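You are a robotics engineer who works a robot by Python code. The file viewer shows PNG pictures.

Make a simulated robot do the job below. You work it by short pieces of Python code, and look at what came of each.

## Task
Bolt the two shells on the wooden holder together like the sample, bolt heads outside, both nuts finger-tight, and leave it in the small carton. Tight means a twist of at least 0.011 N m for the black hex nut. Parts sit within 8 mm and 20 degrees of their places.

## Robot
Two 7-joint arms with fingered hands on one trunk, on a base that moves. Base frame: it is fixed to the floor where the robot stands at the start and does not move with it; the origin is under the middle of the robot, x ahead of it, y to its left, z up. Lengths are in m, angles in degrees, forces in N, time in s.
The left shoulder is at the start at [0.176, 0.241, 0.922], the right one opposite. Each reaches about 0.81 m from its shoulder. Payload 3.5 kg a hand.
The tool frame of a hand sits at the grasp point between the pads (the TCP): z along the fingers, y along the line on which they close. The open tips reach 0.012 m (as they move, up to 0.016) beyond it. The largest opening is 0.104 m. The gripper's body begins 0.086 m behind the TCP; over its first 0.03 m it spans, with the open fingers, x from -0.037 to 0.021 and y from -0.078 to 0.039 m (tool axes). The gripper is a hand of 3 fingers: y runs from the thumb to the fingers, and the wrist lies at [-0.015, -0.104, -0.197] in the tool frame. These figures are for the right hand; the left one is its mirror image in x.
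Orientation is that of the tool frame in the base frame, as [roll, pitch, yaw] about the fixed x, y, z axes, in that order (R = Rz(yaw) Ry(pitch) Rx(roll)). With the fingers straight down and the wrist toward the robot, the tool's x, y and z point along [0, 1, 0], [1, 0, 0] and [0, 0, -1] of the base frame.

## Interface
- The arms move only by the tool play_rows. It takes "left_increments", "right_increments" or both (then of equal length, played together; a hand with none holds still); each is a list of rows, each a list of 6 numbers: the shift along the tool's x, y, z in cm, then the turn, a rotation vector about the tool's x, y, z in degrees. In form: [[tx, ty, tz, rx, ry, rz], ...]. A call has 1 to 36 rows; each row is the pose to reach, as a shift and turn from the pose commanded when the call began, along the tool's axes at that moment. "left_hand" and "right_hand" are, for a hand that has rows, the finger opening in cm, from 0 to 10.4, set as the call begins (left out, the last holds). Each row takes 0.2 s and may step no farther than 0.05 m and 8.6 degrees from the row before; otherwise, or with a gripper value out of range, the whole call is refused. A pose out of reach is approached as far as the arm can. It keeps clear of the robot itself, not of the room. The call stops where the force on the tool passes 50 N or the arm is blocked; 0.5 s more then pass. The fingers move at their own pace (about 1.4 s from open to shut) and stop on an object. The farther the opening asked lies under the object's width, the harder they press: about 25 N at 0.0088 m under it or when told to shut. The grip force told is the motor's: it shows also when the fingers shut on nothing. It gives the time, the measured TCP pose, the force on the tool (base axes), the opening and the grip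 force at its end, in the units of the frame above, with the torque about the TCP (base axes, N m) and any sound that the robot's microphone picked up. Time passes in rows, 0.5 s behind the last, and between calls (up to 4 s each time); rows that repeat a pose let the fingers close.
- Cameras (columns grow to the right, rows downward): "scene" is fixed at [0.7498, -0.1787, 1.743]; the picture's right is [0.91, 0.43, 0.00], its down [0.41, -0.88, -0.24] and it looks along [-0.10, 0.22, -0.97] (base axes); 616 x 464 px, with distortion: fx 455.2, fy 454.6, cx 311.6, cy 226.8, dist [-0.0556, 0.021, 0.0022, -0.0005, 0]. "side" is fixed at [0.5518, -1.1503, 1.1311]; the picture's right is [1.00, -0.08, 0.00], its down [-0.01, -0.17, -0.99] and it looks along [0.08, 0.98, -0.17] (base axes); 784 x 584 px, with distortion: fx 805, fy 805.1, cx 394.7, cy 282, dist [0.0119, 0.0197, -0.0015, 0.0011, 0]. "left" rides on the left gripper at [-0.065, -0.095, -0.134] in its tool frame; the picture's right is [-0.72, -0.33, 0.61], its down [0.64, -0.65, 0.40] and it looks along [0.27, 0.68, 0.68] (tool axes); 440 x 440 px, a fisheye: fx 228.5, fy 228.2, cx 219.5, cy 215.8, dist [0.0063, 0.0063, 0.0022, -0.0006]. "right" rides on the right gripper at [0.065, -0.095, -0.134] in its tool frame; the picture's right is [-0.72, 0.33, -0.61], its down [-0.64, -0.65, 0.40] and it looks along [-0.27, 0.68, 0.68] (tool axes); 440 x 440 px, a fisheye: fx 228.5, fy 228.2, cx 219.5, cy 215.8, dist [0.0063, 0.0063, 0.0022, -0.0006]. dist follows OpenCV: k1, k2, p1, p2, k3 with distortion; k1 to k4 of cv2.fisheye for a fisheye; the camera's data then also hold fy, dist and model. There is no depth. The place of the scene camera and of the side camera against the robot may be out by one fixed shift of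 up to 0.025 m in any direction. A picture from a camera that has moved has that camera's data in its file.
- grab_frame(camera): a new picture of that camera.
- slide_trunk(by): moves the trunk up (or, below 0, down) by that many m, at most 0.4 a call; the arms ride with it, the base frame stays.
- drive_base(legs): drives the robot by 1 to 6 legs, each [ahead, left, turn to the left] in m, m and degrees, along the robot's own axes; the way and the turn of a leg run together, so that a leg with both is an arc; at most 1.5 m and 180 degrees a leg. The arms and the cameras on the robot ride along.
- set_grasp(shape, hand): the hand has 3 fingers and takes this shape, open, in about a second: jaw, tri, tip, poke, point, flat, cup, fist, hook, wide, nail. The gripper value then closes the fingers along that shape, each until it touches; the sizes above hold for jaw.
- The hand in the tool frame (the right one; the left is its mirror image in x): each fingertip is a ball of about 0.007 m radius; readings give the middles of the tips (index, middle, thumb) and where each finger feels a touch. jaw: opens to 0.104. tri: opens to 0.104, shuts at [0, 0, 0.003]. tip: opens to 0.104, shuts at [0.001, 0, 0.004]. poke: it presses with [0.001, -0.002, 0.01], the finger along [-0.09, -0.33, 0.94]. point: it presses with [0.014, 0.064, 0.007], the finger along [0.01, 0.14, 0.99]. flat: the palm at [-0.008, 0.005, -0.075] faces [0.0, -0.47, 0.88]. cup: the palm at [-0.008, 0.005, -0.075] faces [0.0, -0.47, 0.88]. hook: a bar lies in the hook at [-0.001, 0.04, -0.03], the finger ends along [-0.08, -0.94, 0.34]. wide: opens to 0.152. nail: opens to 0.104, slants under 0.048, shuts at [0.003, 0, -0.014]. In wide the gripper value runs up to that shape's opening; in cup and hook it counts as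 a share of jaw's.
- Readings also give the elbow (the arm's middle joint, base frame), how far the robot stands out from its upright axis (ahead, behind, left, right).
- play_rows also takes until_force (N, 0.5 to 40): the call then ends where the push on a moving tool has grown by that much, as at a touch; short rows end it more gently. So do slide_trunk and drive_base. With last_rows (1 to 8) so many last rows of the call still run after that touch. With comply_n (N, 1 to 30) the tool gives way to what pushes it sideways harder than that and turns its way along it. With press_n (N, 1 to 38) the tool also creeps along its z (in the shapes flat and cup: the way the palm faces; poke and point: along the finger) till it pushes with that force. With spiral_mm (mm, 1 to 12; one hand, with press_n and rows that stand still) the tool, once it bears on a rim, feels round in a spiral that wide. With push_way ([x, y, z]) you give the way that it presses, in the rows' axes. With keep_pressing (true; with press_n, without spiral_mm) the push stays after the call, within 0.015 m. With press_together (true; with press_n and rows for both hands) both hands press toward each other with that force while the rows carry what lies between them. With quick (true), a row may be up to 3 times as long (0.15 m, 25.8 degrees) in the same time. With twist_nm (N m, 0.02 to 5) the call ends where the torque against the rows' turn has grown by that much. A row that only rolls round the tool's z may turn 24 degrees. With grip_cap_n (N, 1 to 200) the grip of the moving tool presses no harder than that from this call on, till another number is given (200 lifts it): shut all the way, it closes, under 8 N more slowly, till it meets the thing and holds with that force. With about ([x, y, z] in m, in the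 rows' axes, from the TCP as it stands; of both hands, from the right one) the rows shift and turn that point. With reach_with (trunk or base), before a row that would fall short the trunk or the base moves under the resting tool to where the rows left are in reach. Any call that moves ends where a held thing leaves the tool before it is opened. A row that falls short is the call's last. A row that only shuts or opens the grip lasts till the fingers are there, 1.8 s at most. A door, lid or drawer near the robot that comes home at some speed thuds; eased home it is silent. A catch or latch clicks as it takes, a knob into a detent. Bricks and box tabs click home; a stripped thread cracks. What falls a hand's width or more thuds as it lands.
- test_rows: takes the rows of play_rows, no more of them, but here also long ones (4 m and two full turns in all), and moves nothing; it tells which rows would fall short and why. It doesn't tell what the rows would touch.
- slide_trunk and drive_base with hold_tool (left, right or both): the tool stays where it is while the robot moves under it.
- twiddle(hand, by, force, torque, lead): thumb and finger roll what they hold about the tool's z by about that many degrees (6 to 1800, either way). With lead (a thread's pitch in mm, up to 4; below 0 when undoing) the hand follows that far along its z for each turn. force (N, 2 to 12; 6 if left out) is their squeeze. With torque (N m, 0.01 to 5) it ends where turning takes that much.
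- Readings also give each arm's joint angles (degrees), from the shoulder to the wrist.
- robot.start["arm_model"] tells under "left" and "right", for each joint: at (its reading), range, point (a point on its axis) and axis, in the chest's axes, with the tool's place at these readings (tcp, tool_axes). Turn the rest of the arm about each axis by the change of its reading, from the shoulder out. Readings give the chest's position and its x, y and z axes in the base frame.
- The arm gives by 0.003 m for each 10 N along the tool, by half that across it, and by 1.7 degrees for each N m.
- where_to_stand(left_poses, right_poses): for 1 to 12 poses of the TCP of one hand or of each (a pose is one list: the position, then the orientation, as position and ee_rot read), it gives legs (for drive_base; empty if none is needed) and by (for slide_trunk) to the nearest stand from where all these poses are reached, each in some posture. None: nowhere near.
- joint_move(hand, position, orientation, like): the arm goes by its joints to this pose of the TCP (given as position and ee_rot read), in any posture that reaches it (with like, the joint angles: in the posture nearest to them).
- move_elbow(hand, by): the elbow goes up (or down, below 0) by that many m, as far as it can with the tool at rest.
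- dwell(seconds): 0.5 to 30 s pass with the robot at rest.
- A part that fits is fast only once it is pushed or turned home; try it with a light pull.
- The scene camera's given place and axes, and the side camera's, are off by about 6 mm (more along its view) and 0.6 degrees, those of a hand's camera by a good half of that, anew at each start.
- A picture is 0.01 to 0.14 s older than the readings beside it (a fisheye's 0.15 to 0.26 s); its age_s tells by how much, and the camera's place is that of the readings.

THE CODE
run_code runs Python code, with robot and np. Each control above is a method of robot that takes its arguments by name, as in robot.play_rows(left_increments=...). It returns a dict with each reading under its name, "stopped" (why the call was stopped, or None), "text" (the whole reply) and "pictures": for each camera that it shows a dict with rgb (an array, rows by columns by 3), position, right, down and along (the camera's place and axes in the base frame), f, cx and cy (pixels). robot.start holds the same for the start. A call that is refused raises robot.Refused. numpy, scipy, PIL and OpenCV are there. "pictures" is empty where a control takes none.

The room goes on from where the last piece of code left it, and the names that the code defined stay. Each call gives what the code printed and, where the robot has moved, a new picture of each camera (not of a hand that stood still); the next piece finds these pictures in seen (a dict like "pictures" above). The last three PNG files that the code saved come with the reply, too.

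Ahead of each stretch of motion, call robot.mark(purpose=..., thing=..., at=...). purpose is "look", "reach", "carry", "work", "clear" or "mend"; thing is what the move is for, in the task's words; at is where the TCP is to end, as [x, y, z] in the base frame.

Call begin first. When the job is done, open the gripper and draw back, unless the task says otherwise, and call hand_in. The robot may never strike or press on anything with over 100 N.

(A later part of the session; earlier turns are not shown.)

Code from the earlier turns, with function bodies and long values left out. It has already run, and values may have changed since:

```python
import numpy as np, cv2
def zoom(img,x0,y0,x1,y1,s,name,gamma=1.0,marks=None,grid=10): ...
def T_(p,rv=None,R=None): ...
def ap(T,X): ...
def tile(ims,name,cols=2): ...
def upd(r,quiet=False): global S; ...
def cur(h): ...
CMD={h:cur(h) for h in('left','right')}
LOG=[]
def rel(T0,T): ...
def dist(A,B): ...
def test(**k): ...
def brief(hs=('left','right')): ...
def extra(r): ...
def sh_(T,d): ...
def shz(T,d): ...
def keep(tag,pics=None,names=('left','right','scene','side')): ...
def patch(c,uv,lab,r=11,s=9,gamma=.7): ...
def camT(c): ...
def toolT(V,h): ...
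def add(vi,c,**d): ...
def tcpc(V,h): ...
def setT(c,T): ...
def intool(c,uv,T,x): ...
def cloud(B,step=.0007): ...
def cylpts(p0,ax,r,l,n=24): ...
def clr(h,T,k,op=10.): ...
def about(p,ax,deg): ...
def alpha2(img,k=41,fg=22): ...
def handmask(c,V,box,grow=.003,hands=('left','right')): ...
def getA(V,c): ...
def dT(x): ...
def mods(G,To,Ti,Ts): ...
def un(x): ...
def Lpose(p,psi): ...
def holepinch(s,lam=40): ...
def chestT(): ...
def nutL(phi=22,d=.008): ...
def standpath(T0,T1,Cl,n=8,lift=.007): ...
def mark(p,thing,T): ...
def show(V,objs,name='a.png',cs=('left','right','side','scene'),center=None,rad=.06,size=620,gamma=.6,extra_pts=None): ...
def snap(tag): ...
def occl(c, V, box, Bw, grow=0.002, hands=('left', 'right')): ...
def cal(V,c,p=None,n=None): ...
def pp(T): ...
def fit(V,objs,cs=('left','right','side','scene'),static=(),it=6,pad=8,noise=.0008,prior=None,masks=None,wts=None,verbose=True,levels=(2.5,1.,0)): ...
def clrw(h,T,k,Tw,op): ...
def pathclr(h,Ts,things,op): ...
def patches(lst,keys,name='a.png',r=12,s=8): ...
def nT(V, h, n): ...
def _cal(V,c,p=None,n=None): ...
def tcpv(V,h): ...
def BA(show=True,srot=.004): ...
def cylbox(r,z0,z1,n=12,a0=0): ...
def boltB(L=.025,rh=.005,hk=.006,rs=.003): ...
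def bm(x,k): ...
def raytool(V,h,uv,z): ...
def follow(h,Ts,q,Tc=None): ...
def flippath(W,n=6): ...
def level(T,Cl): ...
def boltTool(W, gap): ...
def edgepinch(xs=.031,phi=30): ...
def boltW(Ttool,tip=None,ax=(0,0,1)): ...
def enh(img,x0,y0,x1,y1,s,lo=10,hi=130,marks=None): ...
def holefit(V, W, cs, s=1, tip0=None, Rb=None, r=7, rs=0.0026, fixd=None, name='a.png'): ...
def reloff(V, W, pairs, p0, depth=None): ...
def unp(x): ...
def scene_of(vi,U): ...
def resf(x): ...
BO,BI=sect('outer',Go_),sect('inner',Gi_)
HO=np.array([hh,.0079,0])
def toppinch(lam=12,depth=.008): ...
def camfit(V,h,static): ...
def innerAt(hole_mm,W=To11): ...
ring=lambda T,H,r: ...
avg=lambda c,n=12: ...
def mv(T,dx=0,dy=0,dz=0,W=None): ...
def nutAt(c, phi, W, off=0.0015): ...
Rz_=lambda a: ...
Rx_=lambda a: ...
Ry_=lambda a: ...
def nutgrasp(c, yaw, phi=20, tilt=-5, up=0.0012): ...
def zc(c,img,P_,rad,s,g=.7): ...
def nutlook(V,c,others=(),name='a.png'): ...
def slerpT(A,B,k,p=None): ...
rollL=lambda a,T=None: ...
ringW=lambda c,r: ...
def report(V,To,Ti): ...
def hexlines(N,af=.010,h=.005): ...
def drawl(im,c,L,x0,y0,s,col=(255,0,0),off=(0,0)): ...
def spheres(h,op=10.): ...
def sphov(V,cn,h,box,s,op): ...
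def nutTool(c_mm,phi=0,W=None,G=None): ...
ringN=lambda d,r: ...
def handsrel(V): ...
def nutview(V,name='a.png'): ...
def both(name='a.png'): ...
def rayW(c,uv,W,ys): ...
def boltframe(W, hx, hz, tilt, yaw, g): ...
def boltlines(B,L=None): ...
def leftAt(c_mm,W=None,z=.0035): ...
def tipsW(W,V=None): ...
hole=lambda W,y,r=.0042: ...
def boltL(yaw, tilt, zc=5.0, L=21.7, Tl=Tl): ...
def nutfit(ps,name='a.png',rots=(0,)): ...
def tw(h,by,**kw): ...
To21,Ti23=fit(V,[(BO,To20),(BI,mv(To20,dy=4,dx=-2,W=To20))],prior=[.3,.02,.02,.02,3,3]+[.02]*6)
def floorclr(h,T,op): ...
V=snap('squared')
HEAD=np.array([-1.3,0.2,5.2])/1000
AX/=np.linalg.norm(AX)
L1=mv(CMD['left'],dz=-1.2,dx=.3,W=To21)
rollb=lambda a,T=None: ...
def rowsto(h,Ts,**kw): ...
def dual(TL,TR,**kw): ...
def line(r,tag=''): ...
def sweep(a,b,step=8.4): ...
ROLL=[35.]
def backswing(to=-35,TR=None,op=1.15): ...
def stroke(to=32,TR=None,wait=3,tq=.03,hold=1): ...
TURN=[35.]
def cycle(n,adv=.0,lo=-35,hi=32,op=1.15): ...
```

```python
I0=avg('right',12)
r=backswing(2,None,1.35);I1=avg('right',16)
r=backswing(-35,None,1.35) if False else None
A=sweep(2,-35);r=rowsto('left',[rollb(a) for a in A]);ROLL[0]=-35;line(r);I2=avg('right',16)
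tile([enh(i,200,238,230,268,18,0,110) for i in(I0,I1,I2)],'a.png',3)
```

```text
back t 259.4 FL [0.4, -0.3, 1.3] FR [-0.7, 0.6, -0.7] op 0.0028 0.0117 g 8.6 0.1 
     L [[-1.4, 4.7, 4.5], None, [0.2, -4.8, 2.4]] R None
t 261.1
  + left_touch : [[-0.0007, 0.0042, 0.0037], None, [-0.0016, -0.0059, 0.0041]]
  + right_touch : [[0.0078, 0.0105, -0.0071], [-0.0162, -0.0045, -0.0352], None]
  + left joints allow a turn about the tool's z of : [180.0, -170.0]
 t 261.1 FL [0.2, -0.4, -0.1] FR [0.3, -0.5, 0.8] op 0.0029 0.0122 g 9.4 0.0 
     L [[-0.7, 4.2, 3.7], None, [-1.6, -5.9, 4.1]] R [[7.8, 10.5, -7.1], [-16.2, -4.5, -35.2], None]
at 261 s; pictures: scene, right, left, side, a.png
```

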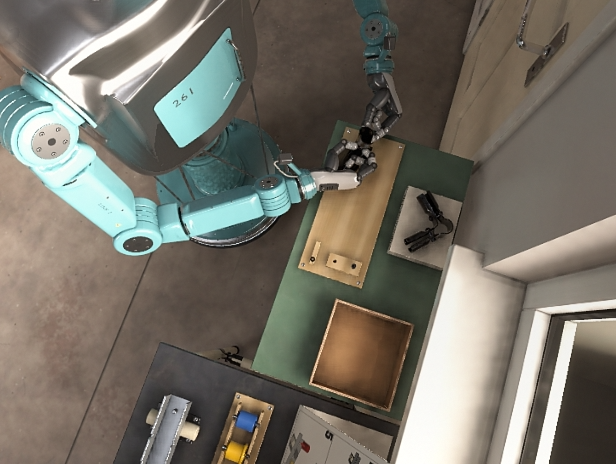

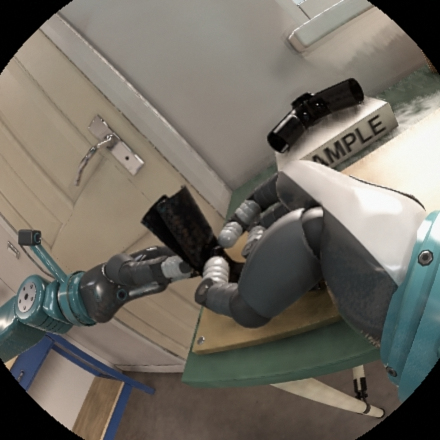

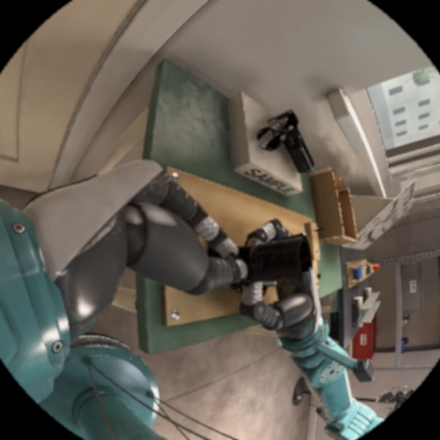

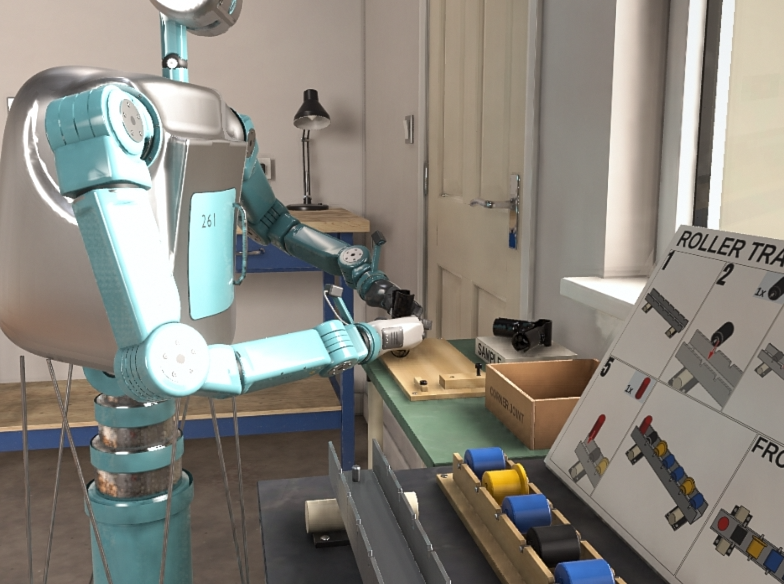

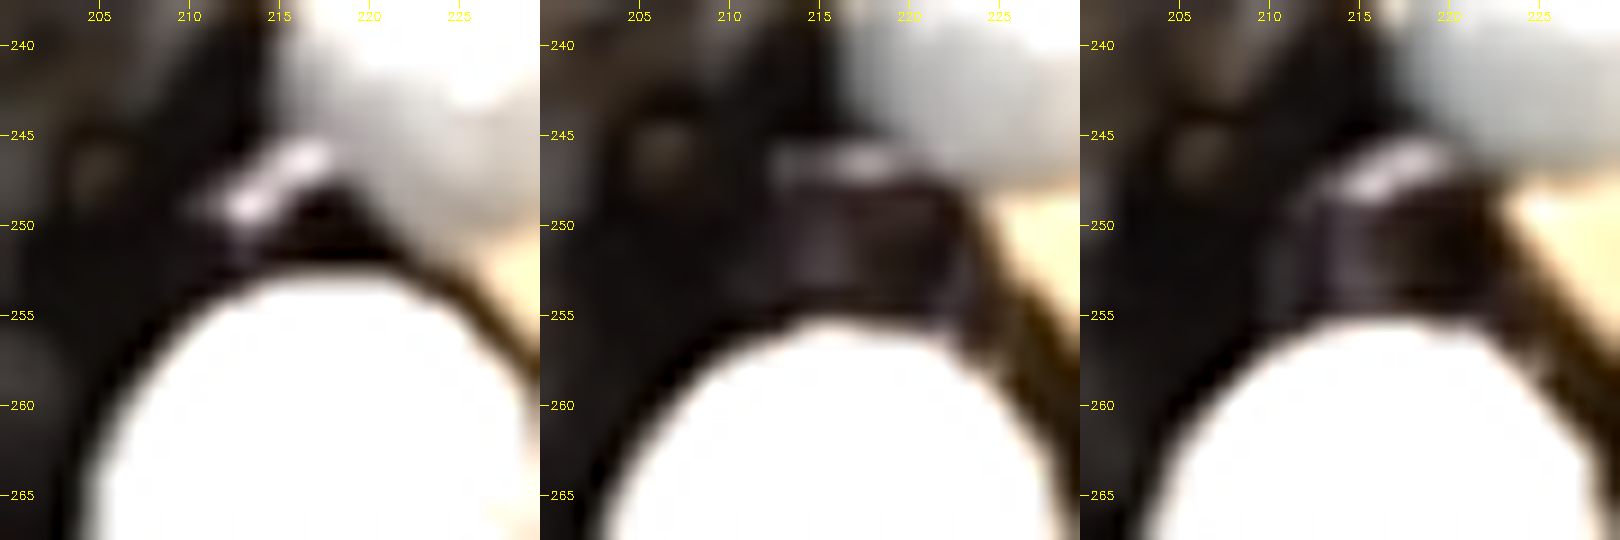

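```python
brief()
for t in LOG[-9:]:
    print([l for l in t.split('\n') if l.startswith(('left_fingertips','left_opening','left_grip'))])
V=snap('ratchet -35')
imL=avg('left',12);c=cal(V,'left');Tl=tcpv(V,'left')
ims=[zoom(imL,205,230,265,290,11,None,.5)]
for z in (5.2,):
    B=Tl@T_(np.array([-1.3,0,z+3])/1000,R=np.eye(3));ims.append(drawl(zoom(imL,205,230,265,290,11,None,.5),c,boltlines(B),205,230,11))
tile(ims,'a.png',2)
```

```text
left pos [0.6652, 0.2421, 0.8332] rot [-98.6, 55.4, 165.9] F [0.2, -0.4, -0.1] M [-0.02, 0.02, -0.05] open 0.0029 grip 9.4 
   tips [[-0.0008, 0.0085, 0.0041], [0.0095, -0.0027, -0.058], [-0.0001, -0.0102, 0.0029]] q [-0.7, 58.8, -23.0, 115.4, 101.7, -19.9, 54.2] err(tool mm,deg) [ 0.1 -2.1  2.3 -0.3 -0.4  0. ]
right pos [0.6631, 0.2222, 0.8269] rot [179.7, -84.6, 84.9] F [0.3, -0.5, 0.8] M [0.02, -0.03, -0.02] open 0.0122 grip 0.0 
   tips [[0.0029, 0.0134, -0.0144], [-0.0085, -0.0037, -0.0535], [0.0022, -0.0147, -0.0146]] q [23.9, 10.9, -55.8, 90.6, 69.1, -6.2, 34.9] err(tool mm,deg) [ 1.1 -0.6 -1.9  0.1  0.2  0.1]
['left_opening: 0.0051', 'left_grip_force: 8.9', 'left_fingertips: [[-0.0001, 0.0101, 0.0037], [0.0095, -0.0027, -0.058], [-0.0003, -0.009, 0.0027]]']
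['left_opening: 0.0049', 'left_grip_force: 8.7', 'left_fingertips: [[-0.0001, 0.0101, 0.0037], [0.0095, -0.0027, -0.058], [0.001, -0.0103, 0.0028]]']
['left_opening: 0.0048', 'left_grip_force: 9.2', 'left_fingertips: [[-0.0008, 0.0085, 0.0041], [0.0095, -0.0027, -0.058], [-0.0013, -0.0097, 0.0029]]']
['left_opening: 0.0046', 'left_grip_force: 9.1', 'left_fingertips: [[-0.0008, 0.0085, 0.0041], [0.0095, -0.0027, -0.058], [-0.0002, -0.0107, 0.0034]]']
['left_opening: 0.0043', 'left_grip_force: 9.3', 'left_fingertips: [[-0.0008, 0.0085, 0.0041], [0.0095, -0.0027, -0.058], [0.0001, -0.0102, 0.003]]']
['left_opening: 0.0051', 'left_grip_force: 9.1', 'left_fingertips: [[-0.0008, 0.0085, 0.0041], [0.0095, -0.0027, -0.058], [-0.001, -0.0116, 0.0023]]']
['left_opening: 0.0051', 'left_grip_force: 9.2', 'left_fingertips: [[-0.0008, 0.0085, 0.0041], [0.0095, -0.0027, -0.058], [-0.0007, -0.0107, 0.0036]]']
['left_opening: 0.0028', 'left_grip_force: 8.6', 'left_fingertips: [[-0.0008, 0.0085, 0.0041], [0.0095, -0.0027, -0.058], [-0.0001, -0.0102, 0.0029]]']
['left_opening: 0.0029', 'left_grip_force: 9.4', 'left_fingertips: [[-0.0008, 0.0085, 0.0041], [0.0095, -0.0027, -0.058], [-0.0001, -0.0102, 0.0029]]']
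ratchet -35 70 left cam-cmd [-2.1 -1.1 -0.1] read-cmd [-2.1 -2.1  0.9] rot [-0.3 -0.2  0.1]
ratchet -35 70 right cam-cmd [ 0.4 -0.4  2.8] read-cmd [-0.8 -1.7  1.3] rot [0.1 0.2 0. ]
at 261 s; pictures: a.png
```

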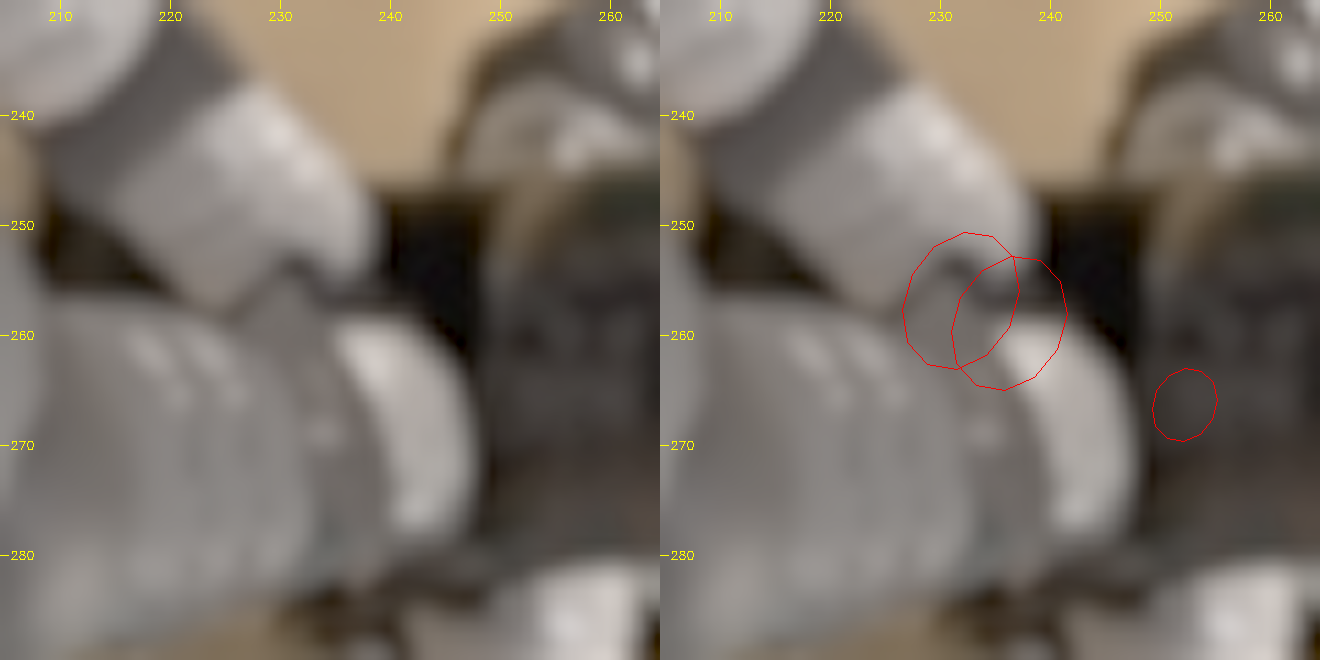

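```python
def backswing(to=-30,TR=None,op=1.3,step=12.):
    TR=CMD['right'] if TR is None else TR
    A=[ROLL[0]]+sweep(ROLL[0],to,step);TL=[rollb(a) for a in A]
    r=dual(TL,[TR]*len(TL),right_hand=op,quick=step>8.5);ROLL[0]=to;line(r,'back');return r
def stroke(to=31,TR=None,wait=3,tq=.025,hold=0,step=10.5):
    TR=CMD['right'] if TR is None else TR
    A=[ROLL[0]]*wait+sweep(ROLL[0],to,step)+[to]*hold;TL=[rollb(a) for a in A]
    r=dual(TL,[TR]*len(TL),right_hand=0,twist_nm=tq,quick=step>8.5)
    ROLL[0]=to if not r['stopped'] else rel(L1,CMD['left'])[5];line(r,'fwd %.0f'%ROLL[0]);return r
def cycle(n,adv=.0,lo=-31,hi=31,op=1.3,**kw):
    for k in range(n):
        if ROLL[0]>lo+10:
            r=backswing(lo,shz(CMD['right'],[0,0,adv/1000]),op)
            if r['stopped']:return r
        a0=ROLL[0];r=stroke(hi,**kw);TURN[0]+=ROLL[0]-a0
        tl=r.get('left_touch');tr=r.get('right_touch')
        if r['stopped'] or not tl or not tr or tr[0] is None or tr[2] is None or tl[0] is None or tl[2] is None:print('break');break
    print('turned',TURN[0]);return r
r=cycle(4,adv=.08)
both('b.png')
```

```text
fwd 31 t 264.3 FL [0.5, 1.6, 0.0] FR [-0.9, -3.2, 0.9] op 0.0033 0.0062 g 8.9 2.8 
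     L [[-1.2, 4.8, 4.3], None, [-1.3, -5.1, 4.3]] R [[3.9, 4.8, -11.0], None, [2.8, -6.1, -11.7]]
back t 267.0 FL [0.4, -0.6, -0.1] FR [0.3, -0.7, 0.8] op 0.0038 0.0113 g 8.4 0.1 
     L [[-0.5, 5.4, 3.4], None, [0.1, -5.2, 3.6]] R [[6.7, 12.2, -7.3], [-15.8, -4.3, -35.2], None]
fwd 31 t 269.9 FL [1.5, 1.4, -0.8] FR [-2.0, -1.0, -0.2] op 0.005 0.0057 g 8.7 3.3 
     L [[-1.3, 5.0, 3.7], None, [-1.6, -4.5, 2.5]] R [[2.9, 4.9, -10.3], None, [3.3, -7.4, -11.6]]
back t 272.5 FL [-0.4, 0.6, -0.8] FR [-0.5, 0.4, 0.0] op 0.0047 0.0114 g 9.1 0.0 
     L [[-0.7, 5.0, 4.2], None, [-0.6, -5.3, 3.4]] R [None, [-16.9, -4.0, -34.6], None]
fwd 31 t 275.5 FL [0.7, 0.3, 0.1] FR [-1.2, -0.2, 0.7] op 0.005 0.0058 g 8.6 2.4 
     L [[-1.5, 5.2, 3.3], None, [-0.1, -4.9, 3.0]] R [[2.9, 3.7, -9.4], None, [3.6, -7.3, -11.9]]
back t 278.1 FL [-0.3, -0.7, 0.3] FR [0.2, -0.4, -0.5] op 0.0051 0.0114 g 9.5 0.1 
     L [[-1.3, 3.9, 3.3], None, [-0.9, -5.7, 3.2]] R None
fwd 31 t 281.0 FL [0.5, 1.8, -0.8] FR [-1.4, -0.8, -0.5] op 0.0051 0.0056 g 9.1 3.0 
     L [[-0.8, 5.0, 4.0], None, [-1.2, -5.6, 2.5]] R [[2.4, 4.0, -10.1], None, [3.2, -7.2, -11.5]]
turned 488.0
at 281 s; pictures: scene, right, left, side, b.png
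```

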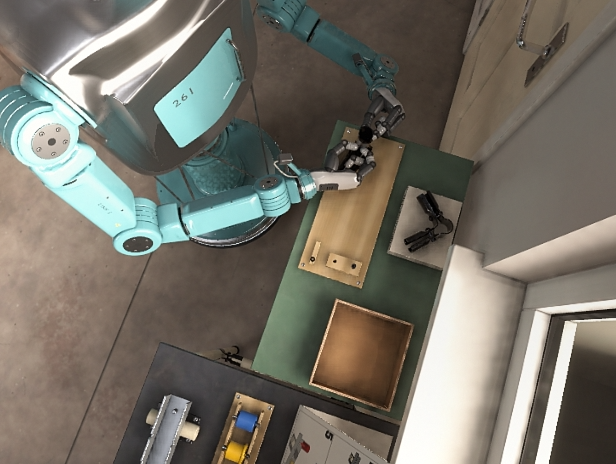

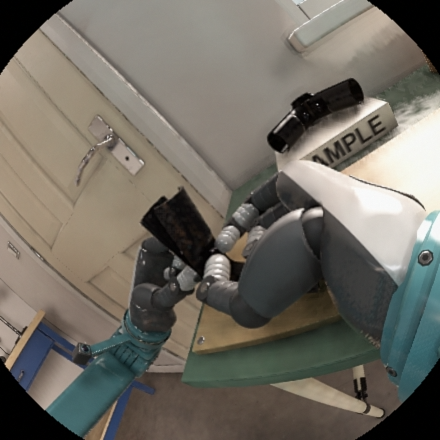

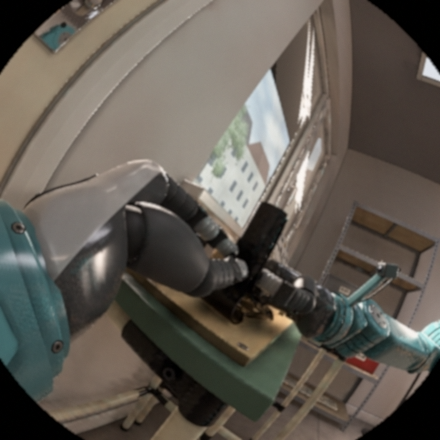

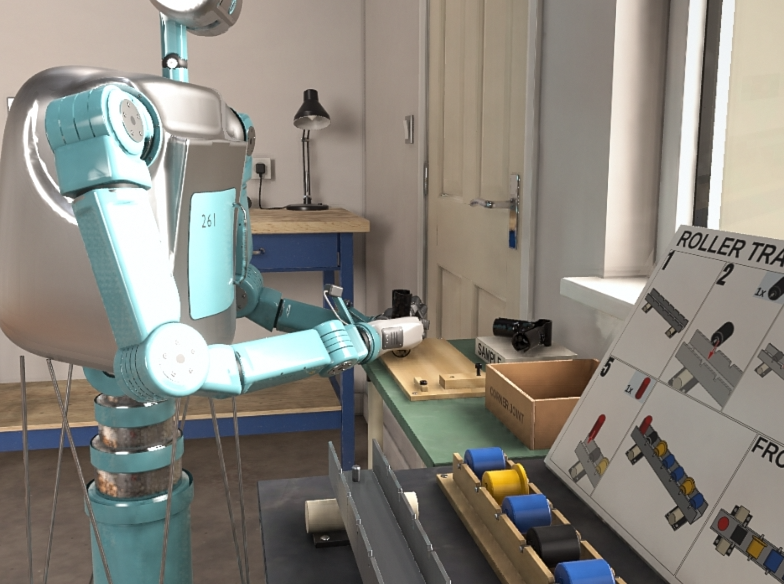

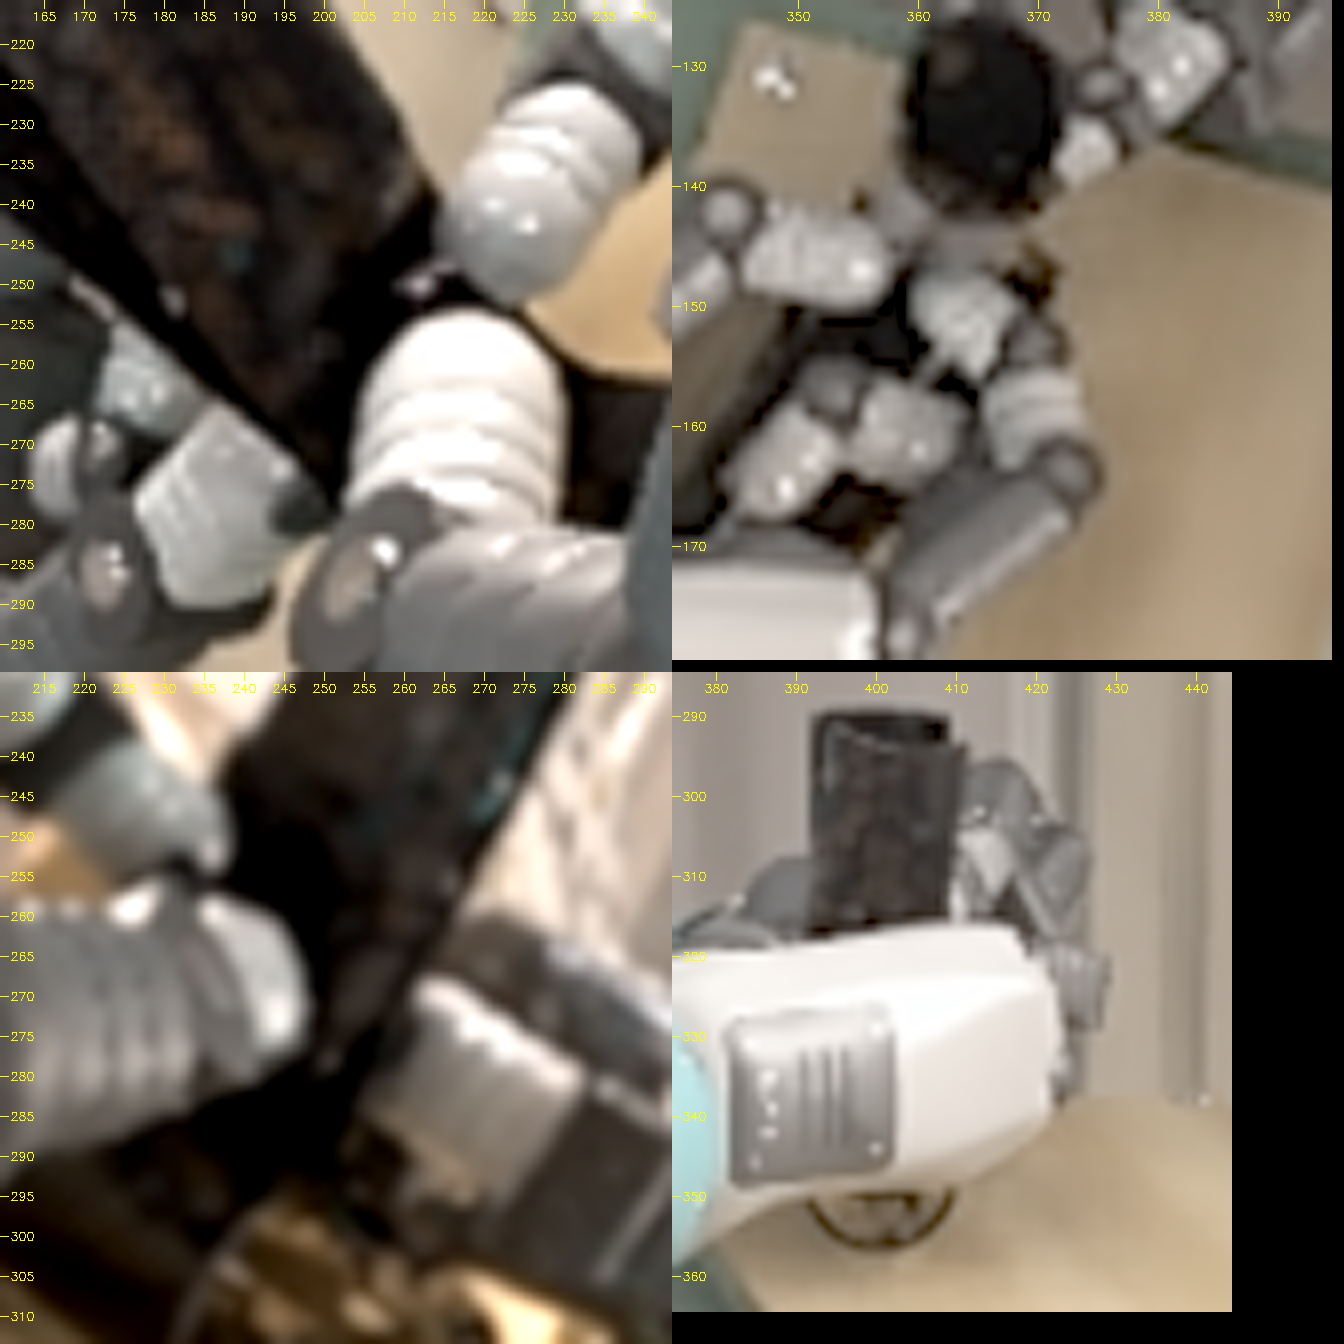

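```python
r=backswing(-31,shz(CMD['right'],[0,0,.0004]),1.3);I1=avg('right',16)
r=cycle(5,adv=.17)
tile([enh(i,200,238,230,268,18,0,110) for i in(I2,I1,avg('right',16))],'a.png',3)
both('b.png')
```

```text
back t 283.7 FL [0.0, -0.2, 0.4] FR [-0.9, -1.5, 0.9] op 0.0051 0.0117 g 8.9 0.1 
     L [[-0.9, 3.7, 4.4], None, [-0.9, -6.0, 2.6]] R [[7.6, 8.4, -5.6], [-15.8, -4.1, -34.9], None]
fwd 31 t 286.7 FL [1.2, 0.0, -0.2] FR [-0.1, -0.9, 0.6] op 0.0061 0.0047 g 8.9 3.3 
     L [[-0.9, 5.0, 4.0], None, [-0.9, -5.0, 3.2]] R [[2.7, 3.4, -9.9], None, [2.8, -7.4, -10.7]]
back t 289.3 FL [0.3, 0.7, 0.6] FR [0.5, -1.2, 0.8] op 0.0064 0.0106 g 8.9 0.0 
     L [[-1.2, 5.1, 4.4], None, [-0.7, -4.8, 3.5]] R [[6.6, 8.5, -5.8], [-16.6, -4.1, -36.0], None]
fwd 31 t 292.5 FL [0.5, 1.7, -0.1] FR [-0.3, -1.4, 0.2] op 0.0069 0.0046 g 8.8 4.8 
     L [[-0.9, 5.9, 4.0], None, [-0.7, -3.7, 2.9]] R [[4.0, 3.7, -8.7], None, [4.3, -7.9, -10.2]]
back t 295.2 FL [-0.4, 1.2, -0.5] FR [0.7, -0.6, 2.0] op 0.0069 0.0114 g 8.7 0.1 
     L [[-0.8, 5.0, 4.4], None, [-1.0, -4.4, 3.7]] R [[6.8, 12.8, -7.0], [-16.3, -4.9, -35.7], None]
fwd 31 t 298.0 FL [1.4, 1.3, -0.2] FR [-1.0, -0.9, -0.3] op 0.0049 0.0053 g 8.6 2.6 
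     L [[-0.4, 5.0, 4.6], None, [-2.0, -4.5, 3.0]] R [[2.9, 3.7, -9.6], None, [3.6, -7.0, -11.2]]
back t 300.6 FL [0.3, 0.1, 0.6] FR [-0.2, -0.3, -0.1] op 0.0045 0.0126 g 9.0 0.1 
     L [[-1.9, 4.4, 4.6], None, [-0.9, -6.4, 3.1]] R [None, [-16.9, -4.5, -35.6], None]
fwd 31 t 303.5 FL [0.8, 1.1, 0.1] FR [-1.0, -1.8, -0.3] op 0.0044 0.0055 g 8.7 4.9 
     L [[-1.4, 5.2, 3.7], None, [-1.1, -5.1, 3.0]] R [[4.3, 4.0, -10.3], None, [3.9, -7.4, -10.4]]
back t 306.2 FL [1.0, -1.0, 0.0] FR [0.3, -1.2, -0.7] op 0.0046 0.0116 g 8.5 0.0 
     L [[-1.1, 4.6, 4.3], None, [-1.4, -5.3, 2.6]] R None
fwd 31 t 309.0 FL [0.8, 0.9, 0.6] FR [-1.6, -1.9, 0.4] op 0.0046 0.0048 g 8.8 5.4 
     L [[-1.5, 4.5, 4.3], None, [-0.9, -4.6, 3.2]] R [[2.9, 3.3, -9.8], None, [3.1, -7.0, -10.9]]
turned 798.0
at 309 s; pictures: scene, side, a.png, b.png
```

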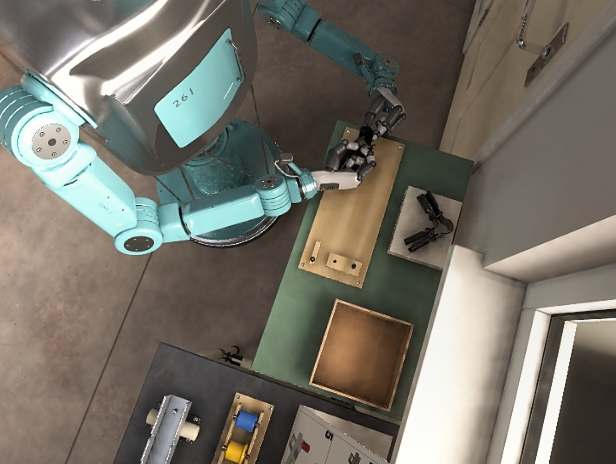

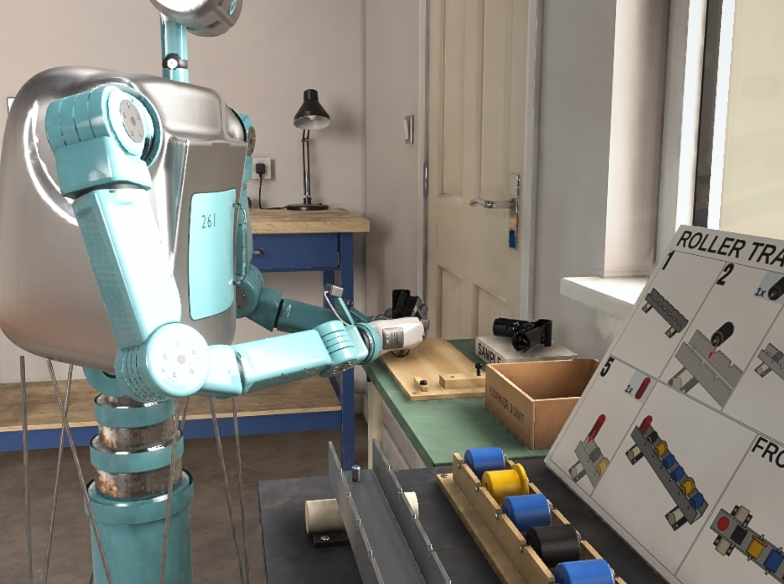

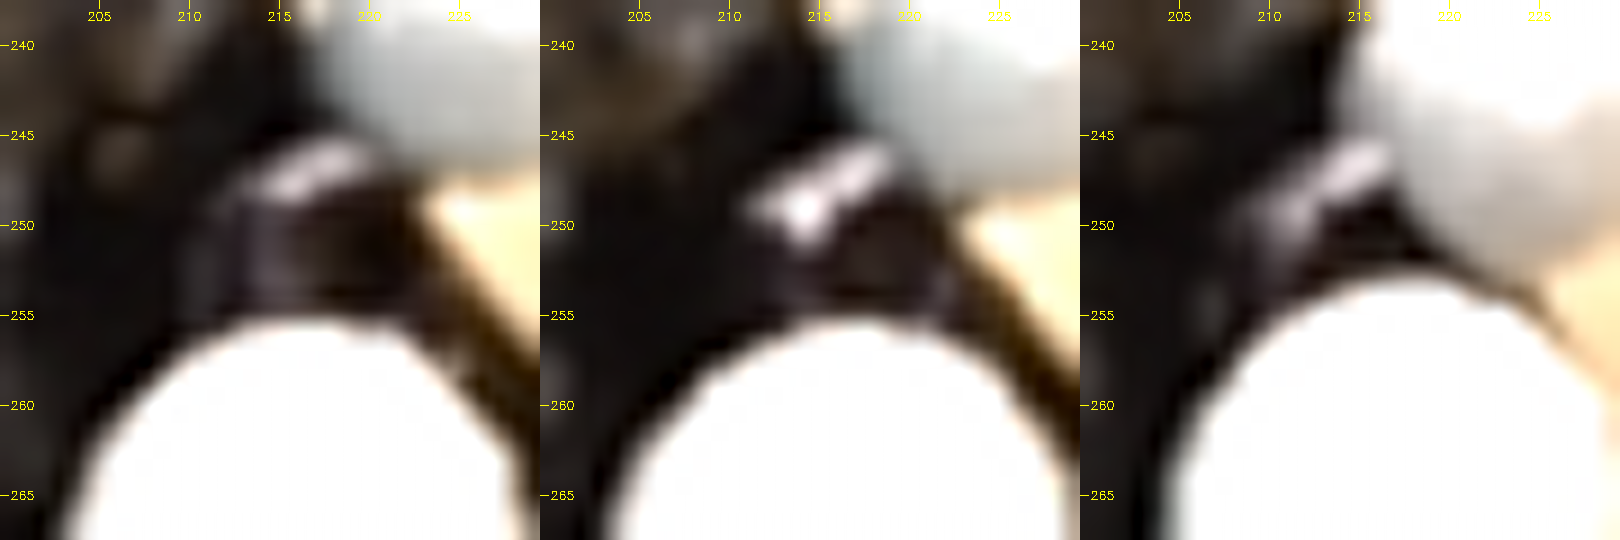

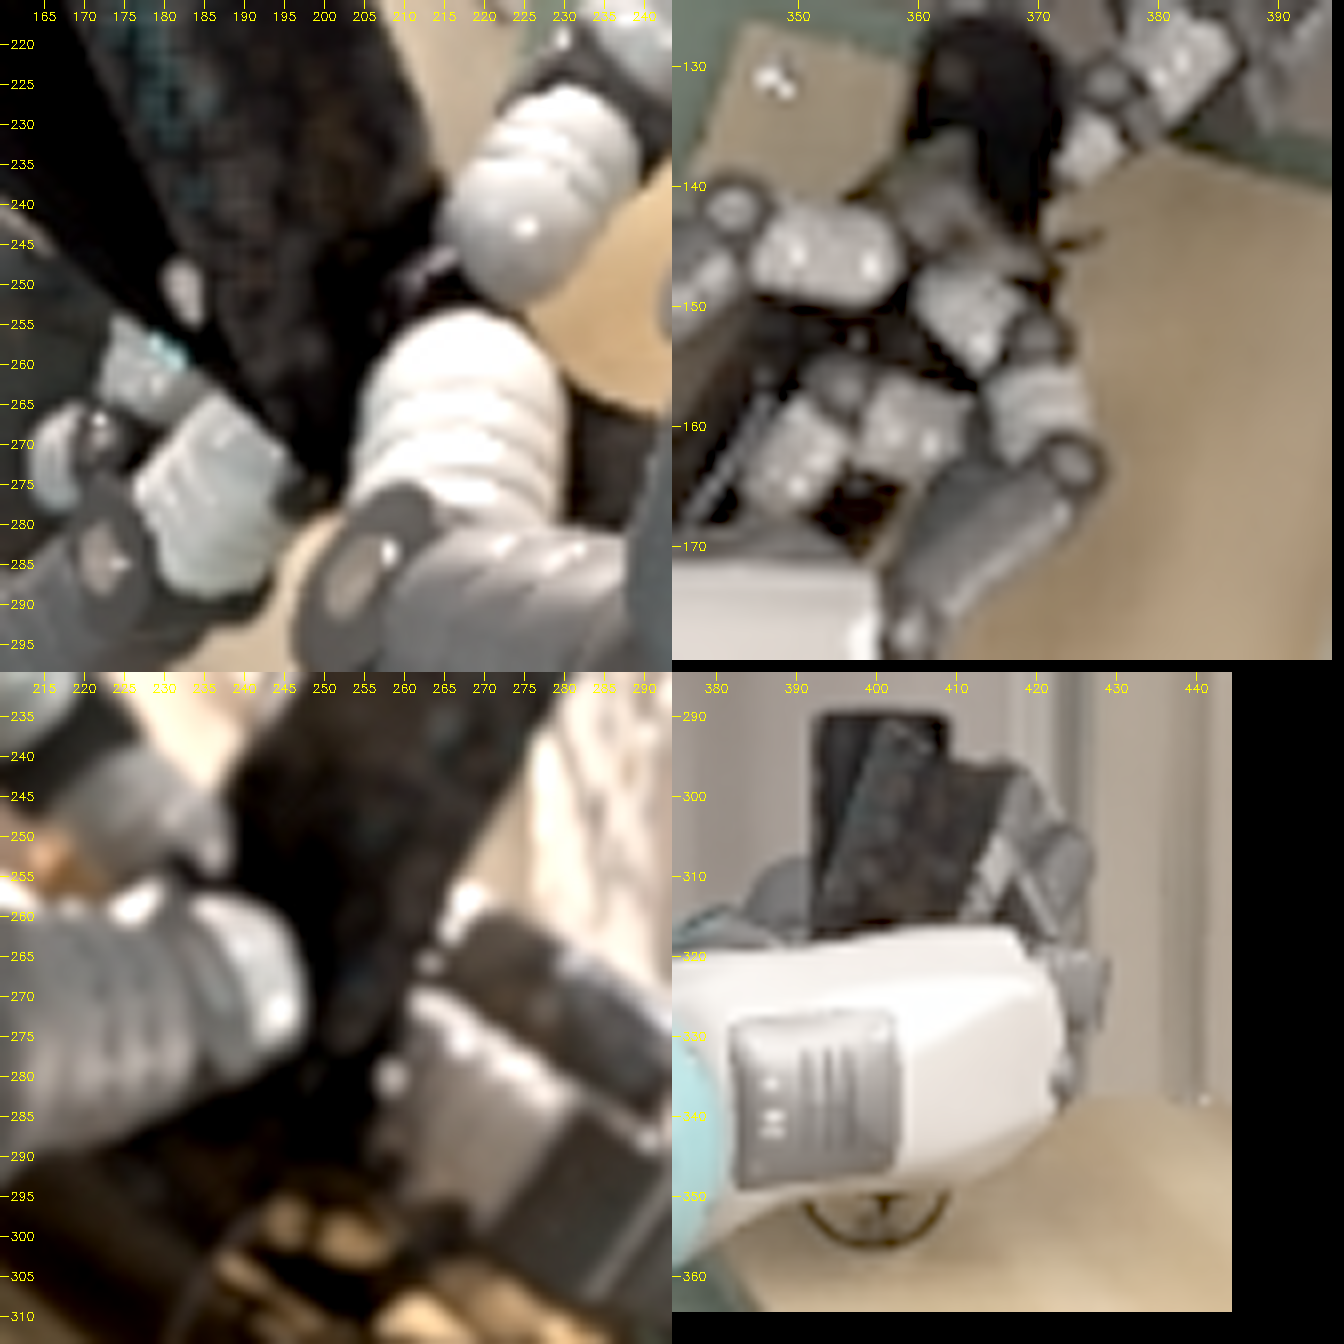

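```python
V=snap('ratchet 13')
hw=ap(To21,HO)
Ti0=about(hw,To21[:3,1],18)@mv(To21,dy=3,dx=-1,W=To21)
To22,Ti24=fit(V,[(BO,To21),(BI,Ti0)],prior=[.3,.02,.02,.02,3,3]+[.02]*6);report(V,To22,Ti24);print(np.round(rel(To21,To22),2))
show(V,[ap(To22,BO),ap(Ti24,BI)],'a.png')
```

```text
ratchet 13 71 left cam-cmd [ 0.2  0.2 -0.5] read-cmd [-0.2  0.   0.2] rot [-0.3  0.   0.2]
ratchet 13 71 right cam-cmd [ 0.6 -0.9 -0.1] read-cmd [-0.3  0.1  0.4] rot [ 0.1  0.2 -0. ]
fit 227.5 moved [ -0.5  -0.7  -0.4   1.4  -0.    0.   -2.    5.5   4.3 -10.5   2.6  -4.4] cam offs [ 1.8  0.6  0.8 -1.5 -0.4  0.1]
inner rel [  0.1   1.1   0.9 -14.3  20.9  -3.4] hole [27.8  0.9  1.3] outer vs To14 [-0.02  0.9   1.38  1.07 -0.07 -0.04]
left tips in outer [[32.7, 20.0, -9.5], [22.6, 20.6, 4.0]] in inner [[35.1, 13.8, -3.6], [20.9, 10.8, 5.1]]
right tips in outer [[27.1, -9.6, -6.6], [26.1, -13.1, 12.4]] in inner [[31.9, -15.6, -9.9], [24.7, -23.8, 6.2]]
tip [30.1 -7.4 -2.6] nut [25.9 -7.4  2.7]
[-0.05 -0.07 -0.01  1.55 -0.02  0.  ]
at 309 s; pictures: a.png
```

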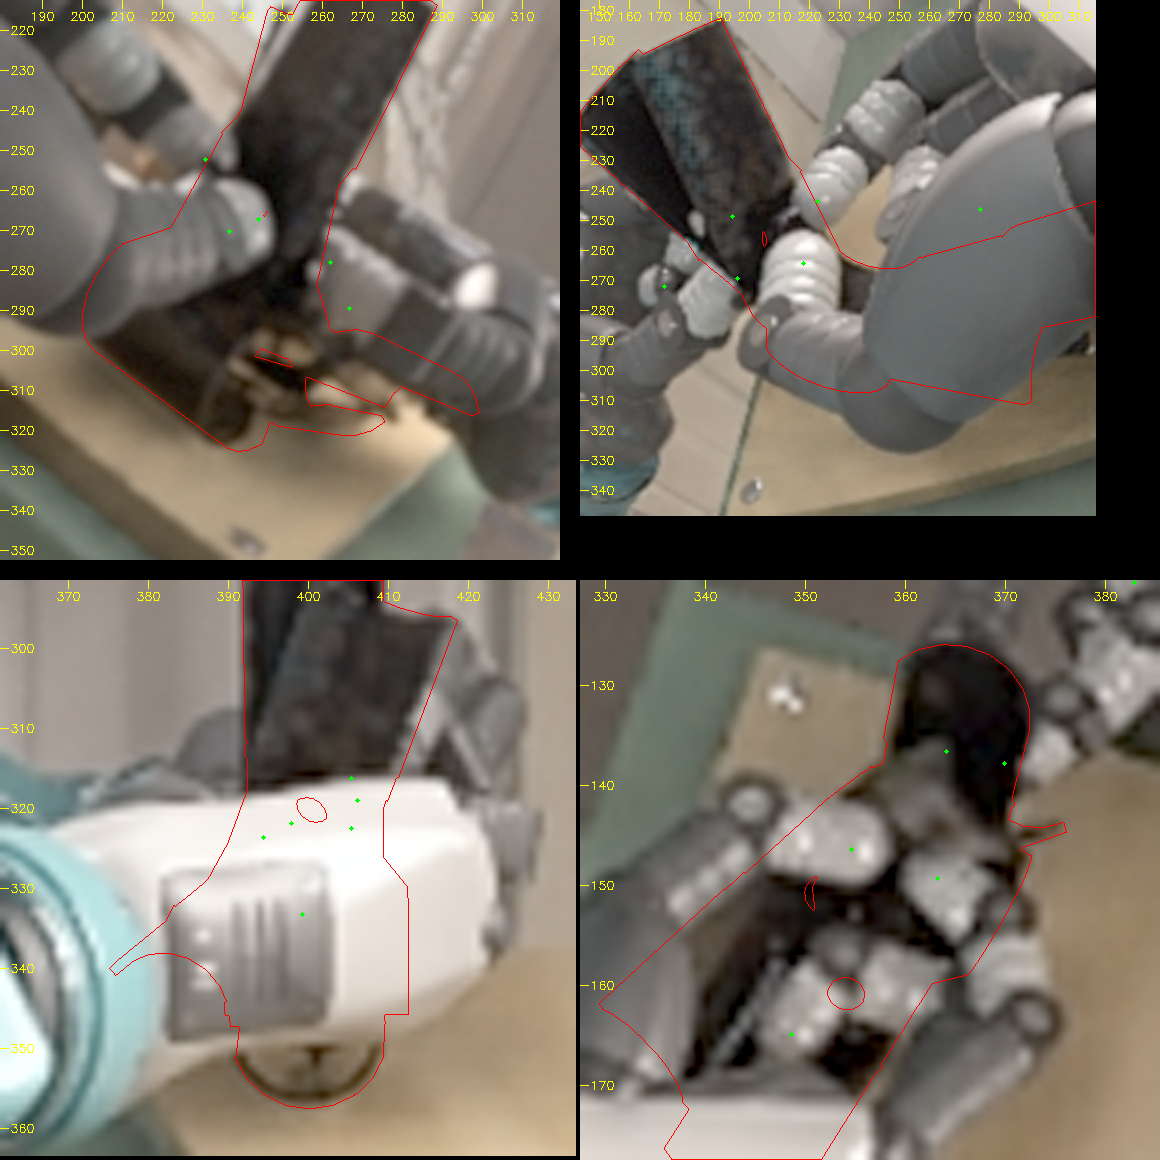

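```python
r=backswing(-31,shz(CMD['right'],[0,0,.0002]),1.3);I1=avg('right',24)
r=stroke(0,wait=4);I2=avg('right',12)
A=sweep(0,31);r=rowsto('left',[rollb(a) for a in A],twist_nm=.025);ROLL[0]=31;TURN[0]+=62;line(r);I3=avg('right',12)
tile([enh(i,200,238,230,268,18,0,110) for i in(I1,I2,I3)]+[enh(I1,200,238,230,268,18,0,45)],'a.png',2)
```

```text
back t 311.8 FL [-0.3, -0.4, 0.4] FR [-0.7, -0.4, 0.0] op 0.0045 0.0109 g 9.0 0.1 
     L [[-1.2, 5.2, 4.0], None, [-1.1, -4.5, 2.5]] R None
fwd 0 t 314.3 FL [1.2, 0.2, 0.2] FR [-0.9, -0.5, 0.3] op 0.0045 0.0041 g 8.6 7.1 
     L [[-0.9, 5.3, 3.9], None, [-0.2, -4.2, 2.6]] R [[3.8, 2.1, -11.6], None, [3.6, -7.7, -10.5]]
t 315.7
  + left_touch : [[-0.0009, 0.0044, 0.0043], None, [-0.0012, -0.0049, 0.0027]]
  + right_touch : [[0.0044, 0.0033, -0.0114], None, [0.0036, -0.0079, -0.01]]
  + left joints allow a turn about the tool's z of : [60.0, -210.0]
 t 315.7 FL [1.7, 0.7, 0.4] FR [-1.7, -0.8, 0.6] op 0.0045 0.0041 g 8.5 6.8 
     L [[-0.9, 4.4, 4.3], None, [-1.2, -4.9, 2.7]] R [[4.4, 3.3, -11.4], None, [3.6, -7.9, -10.0]]
at 316 s; pictures: scene, side, a.png
```

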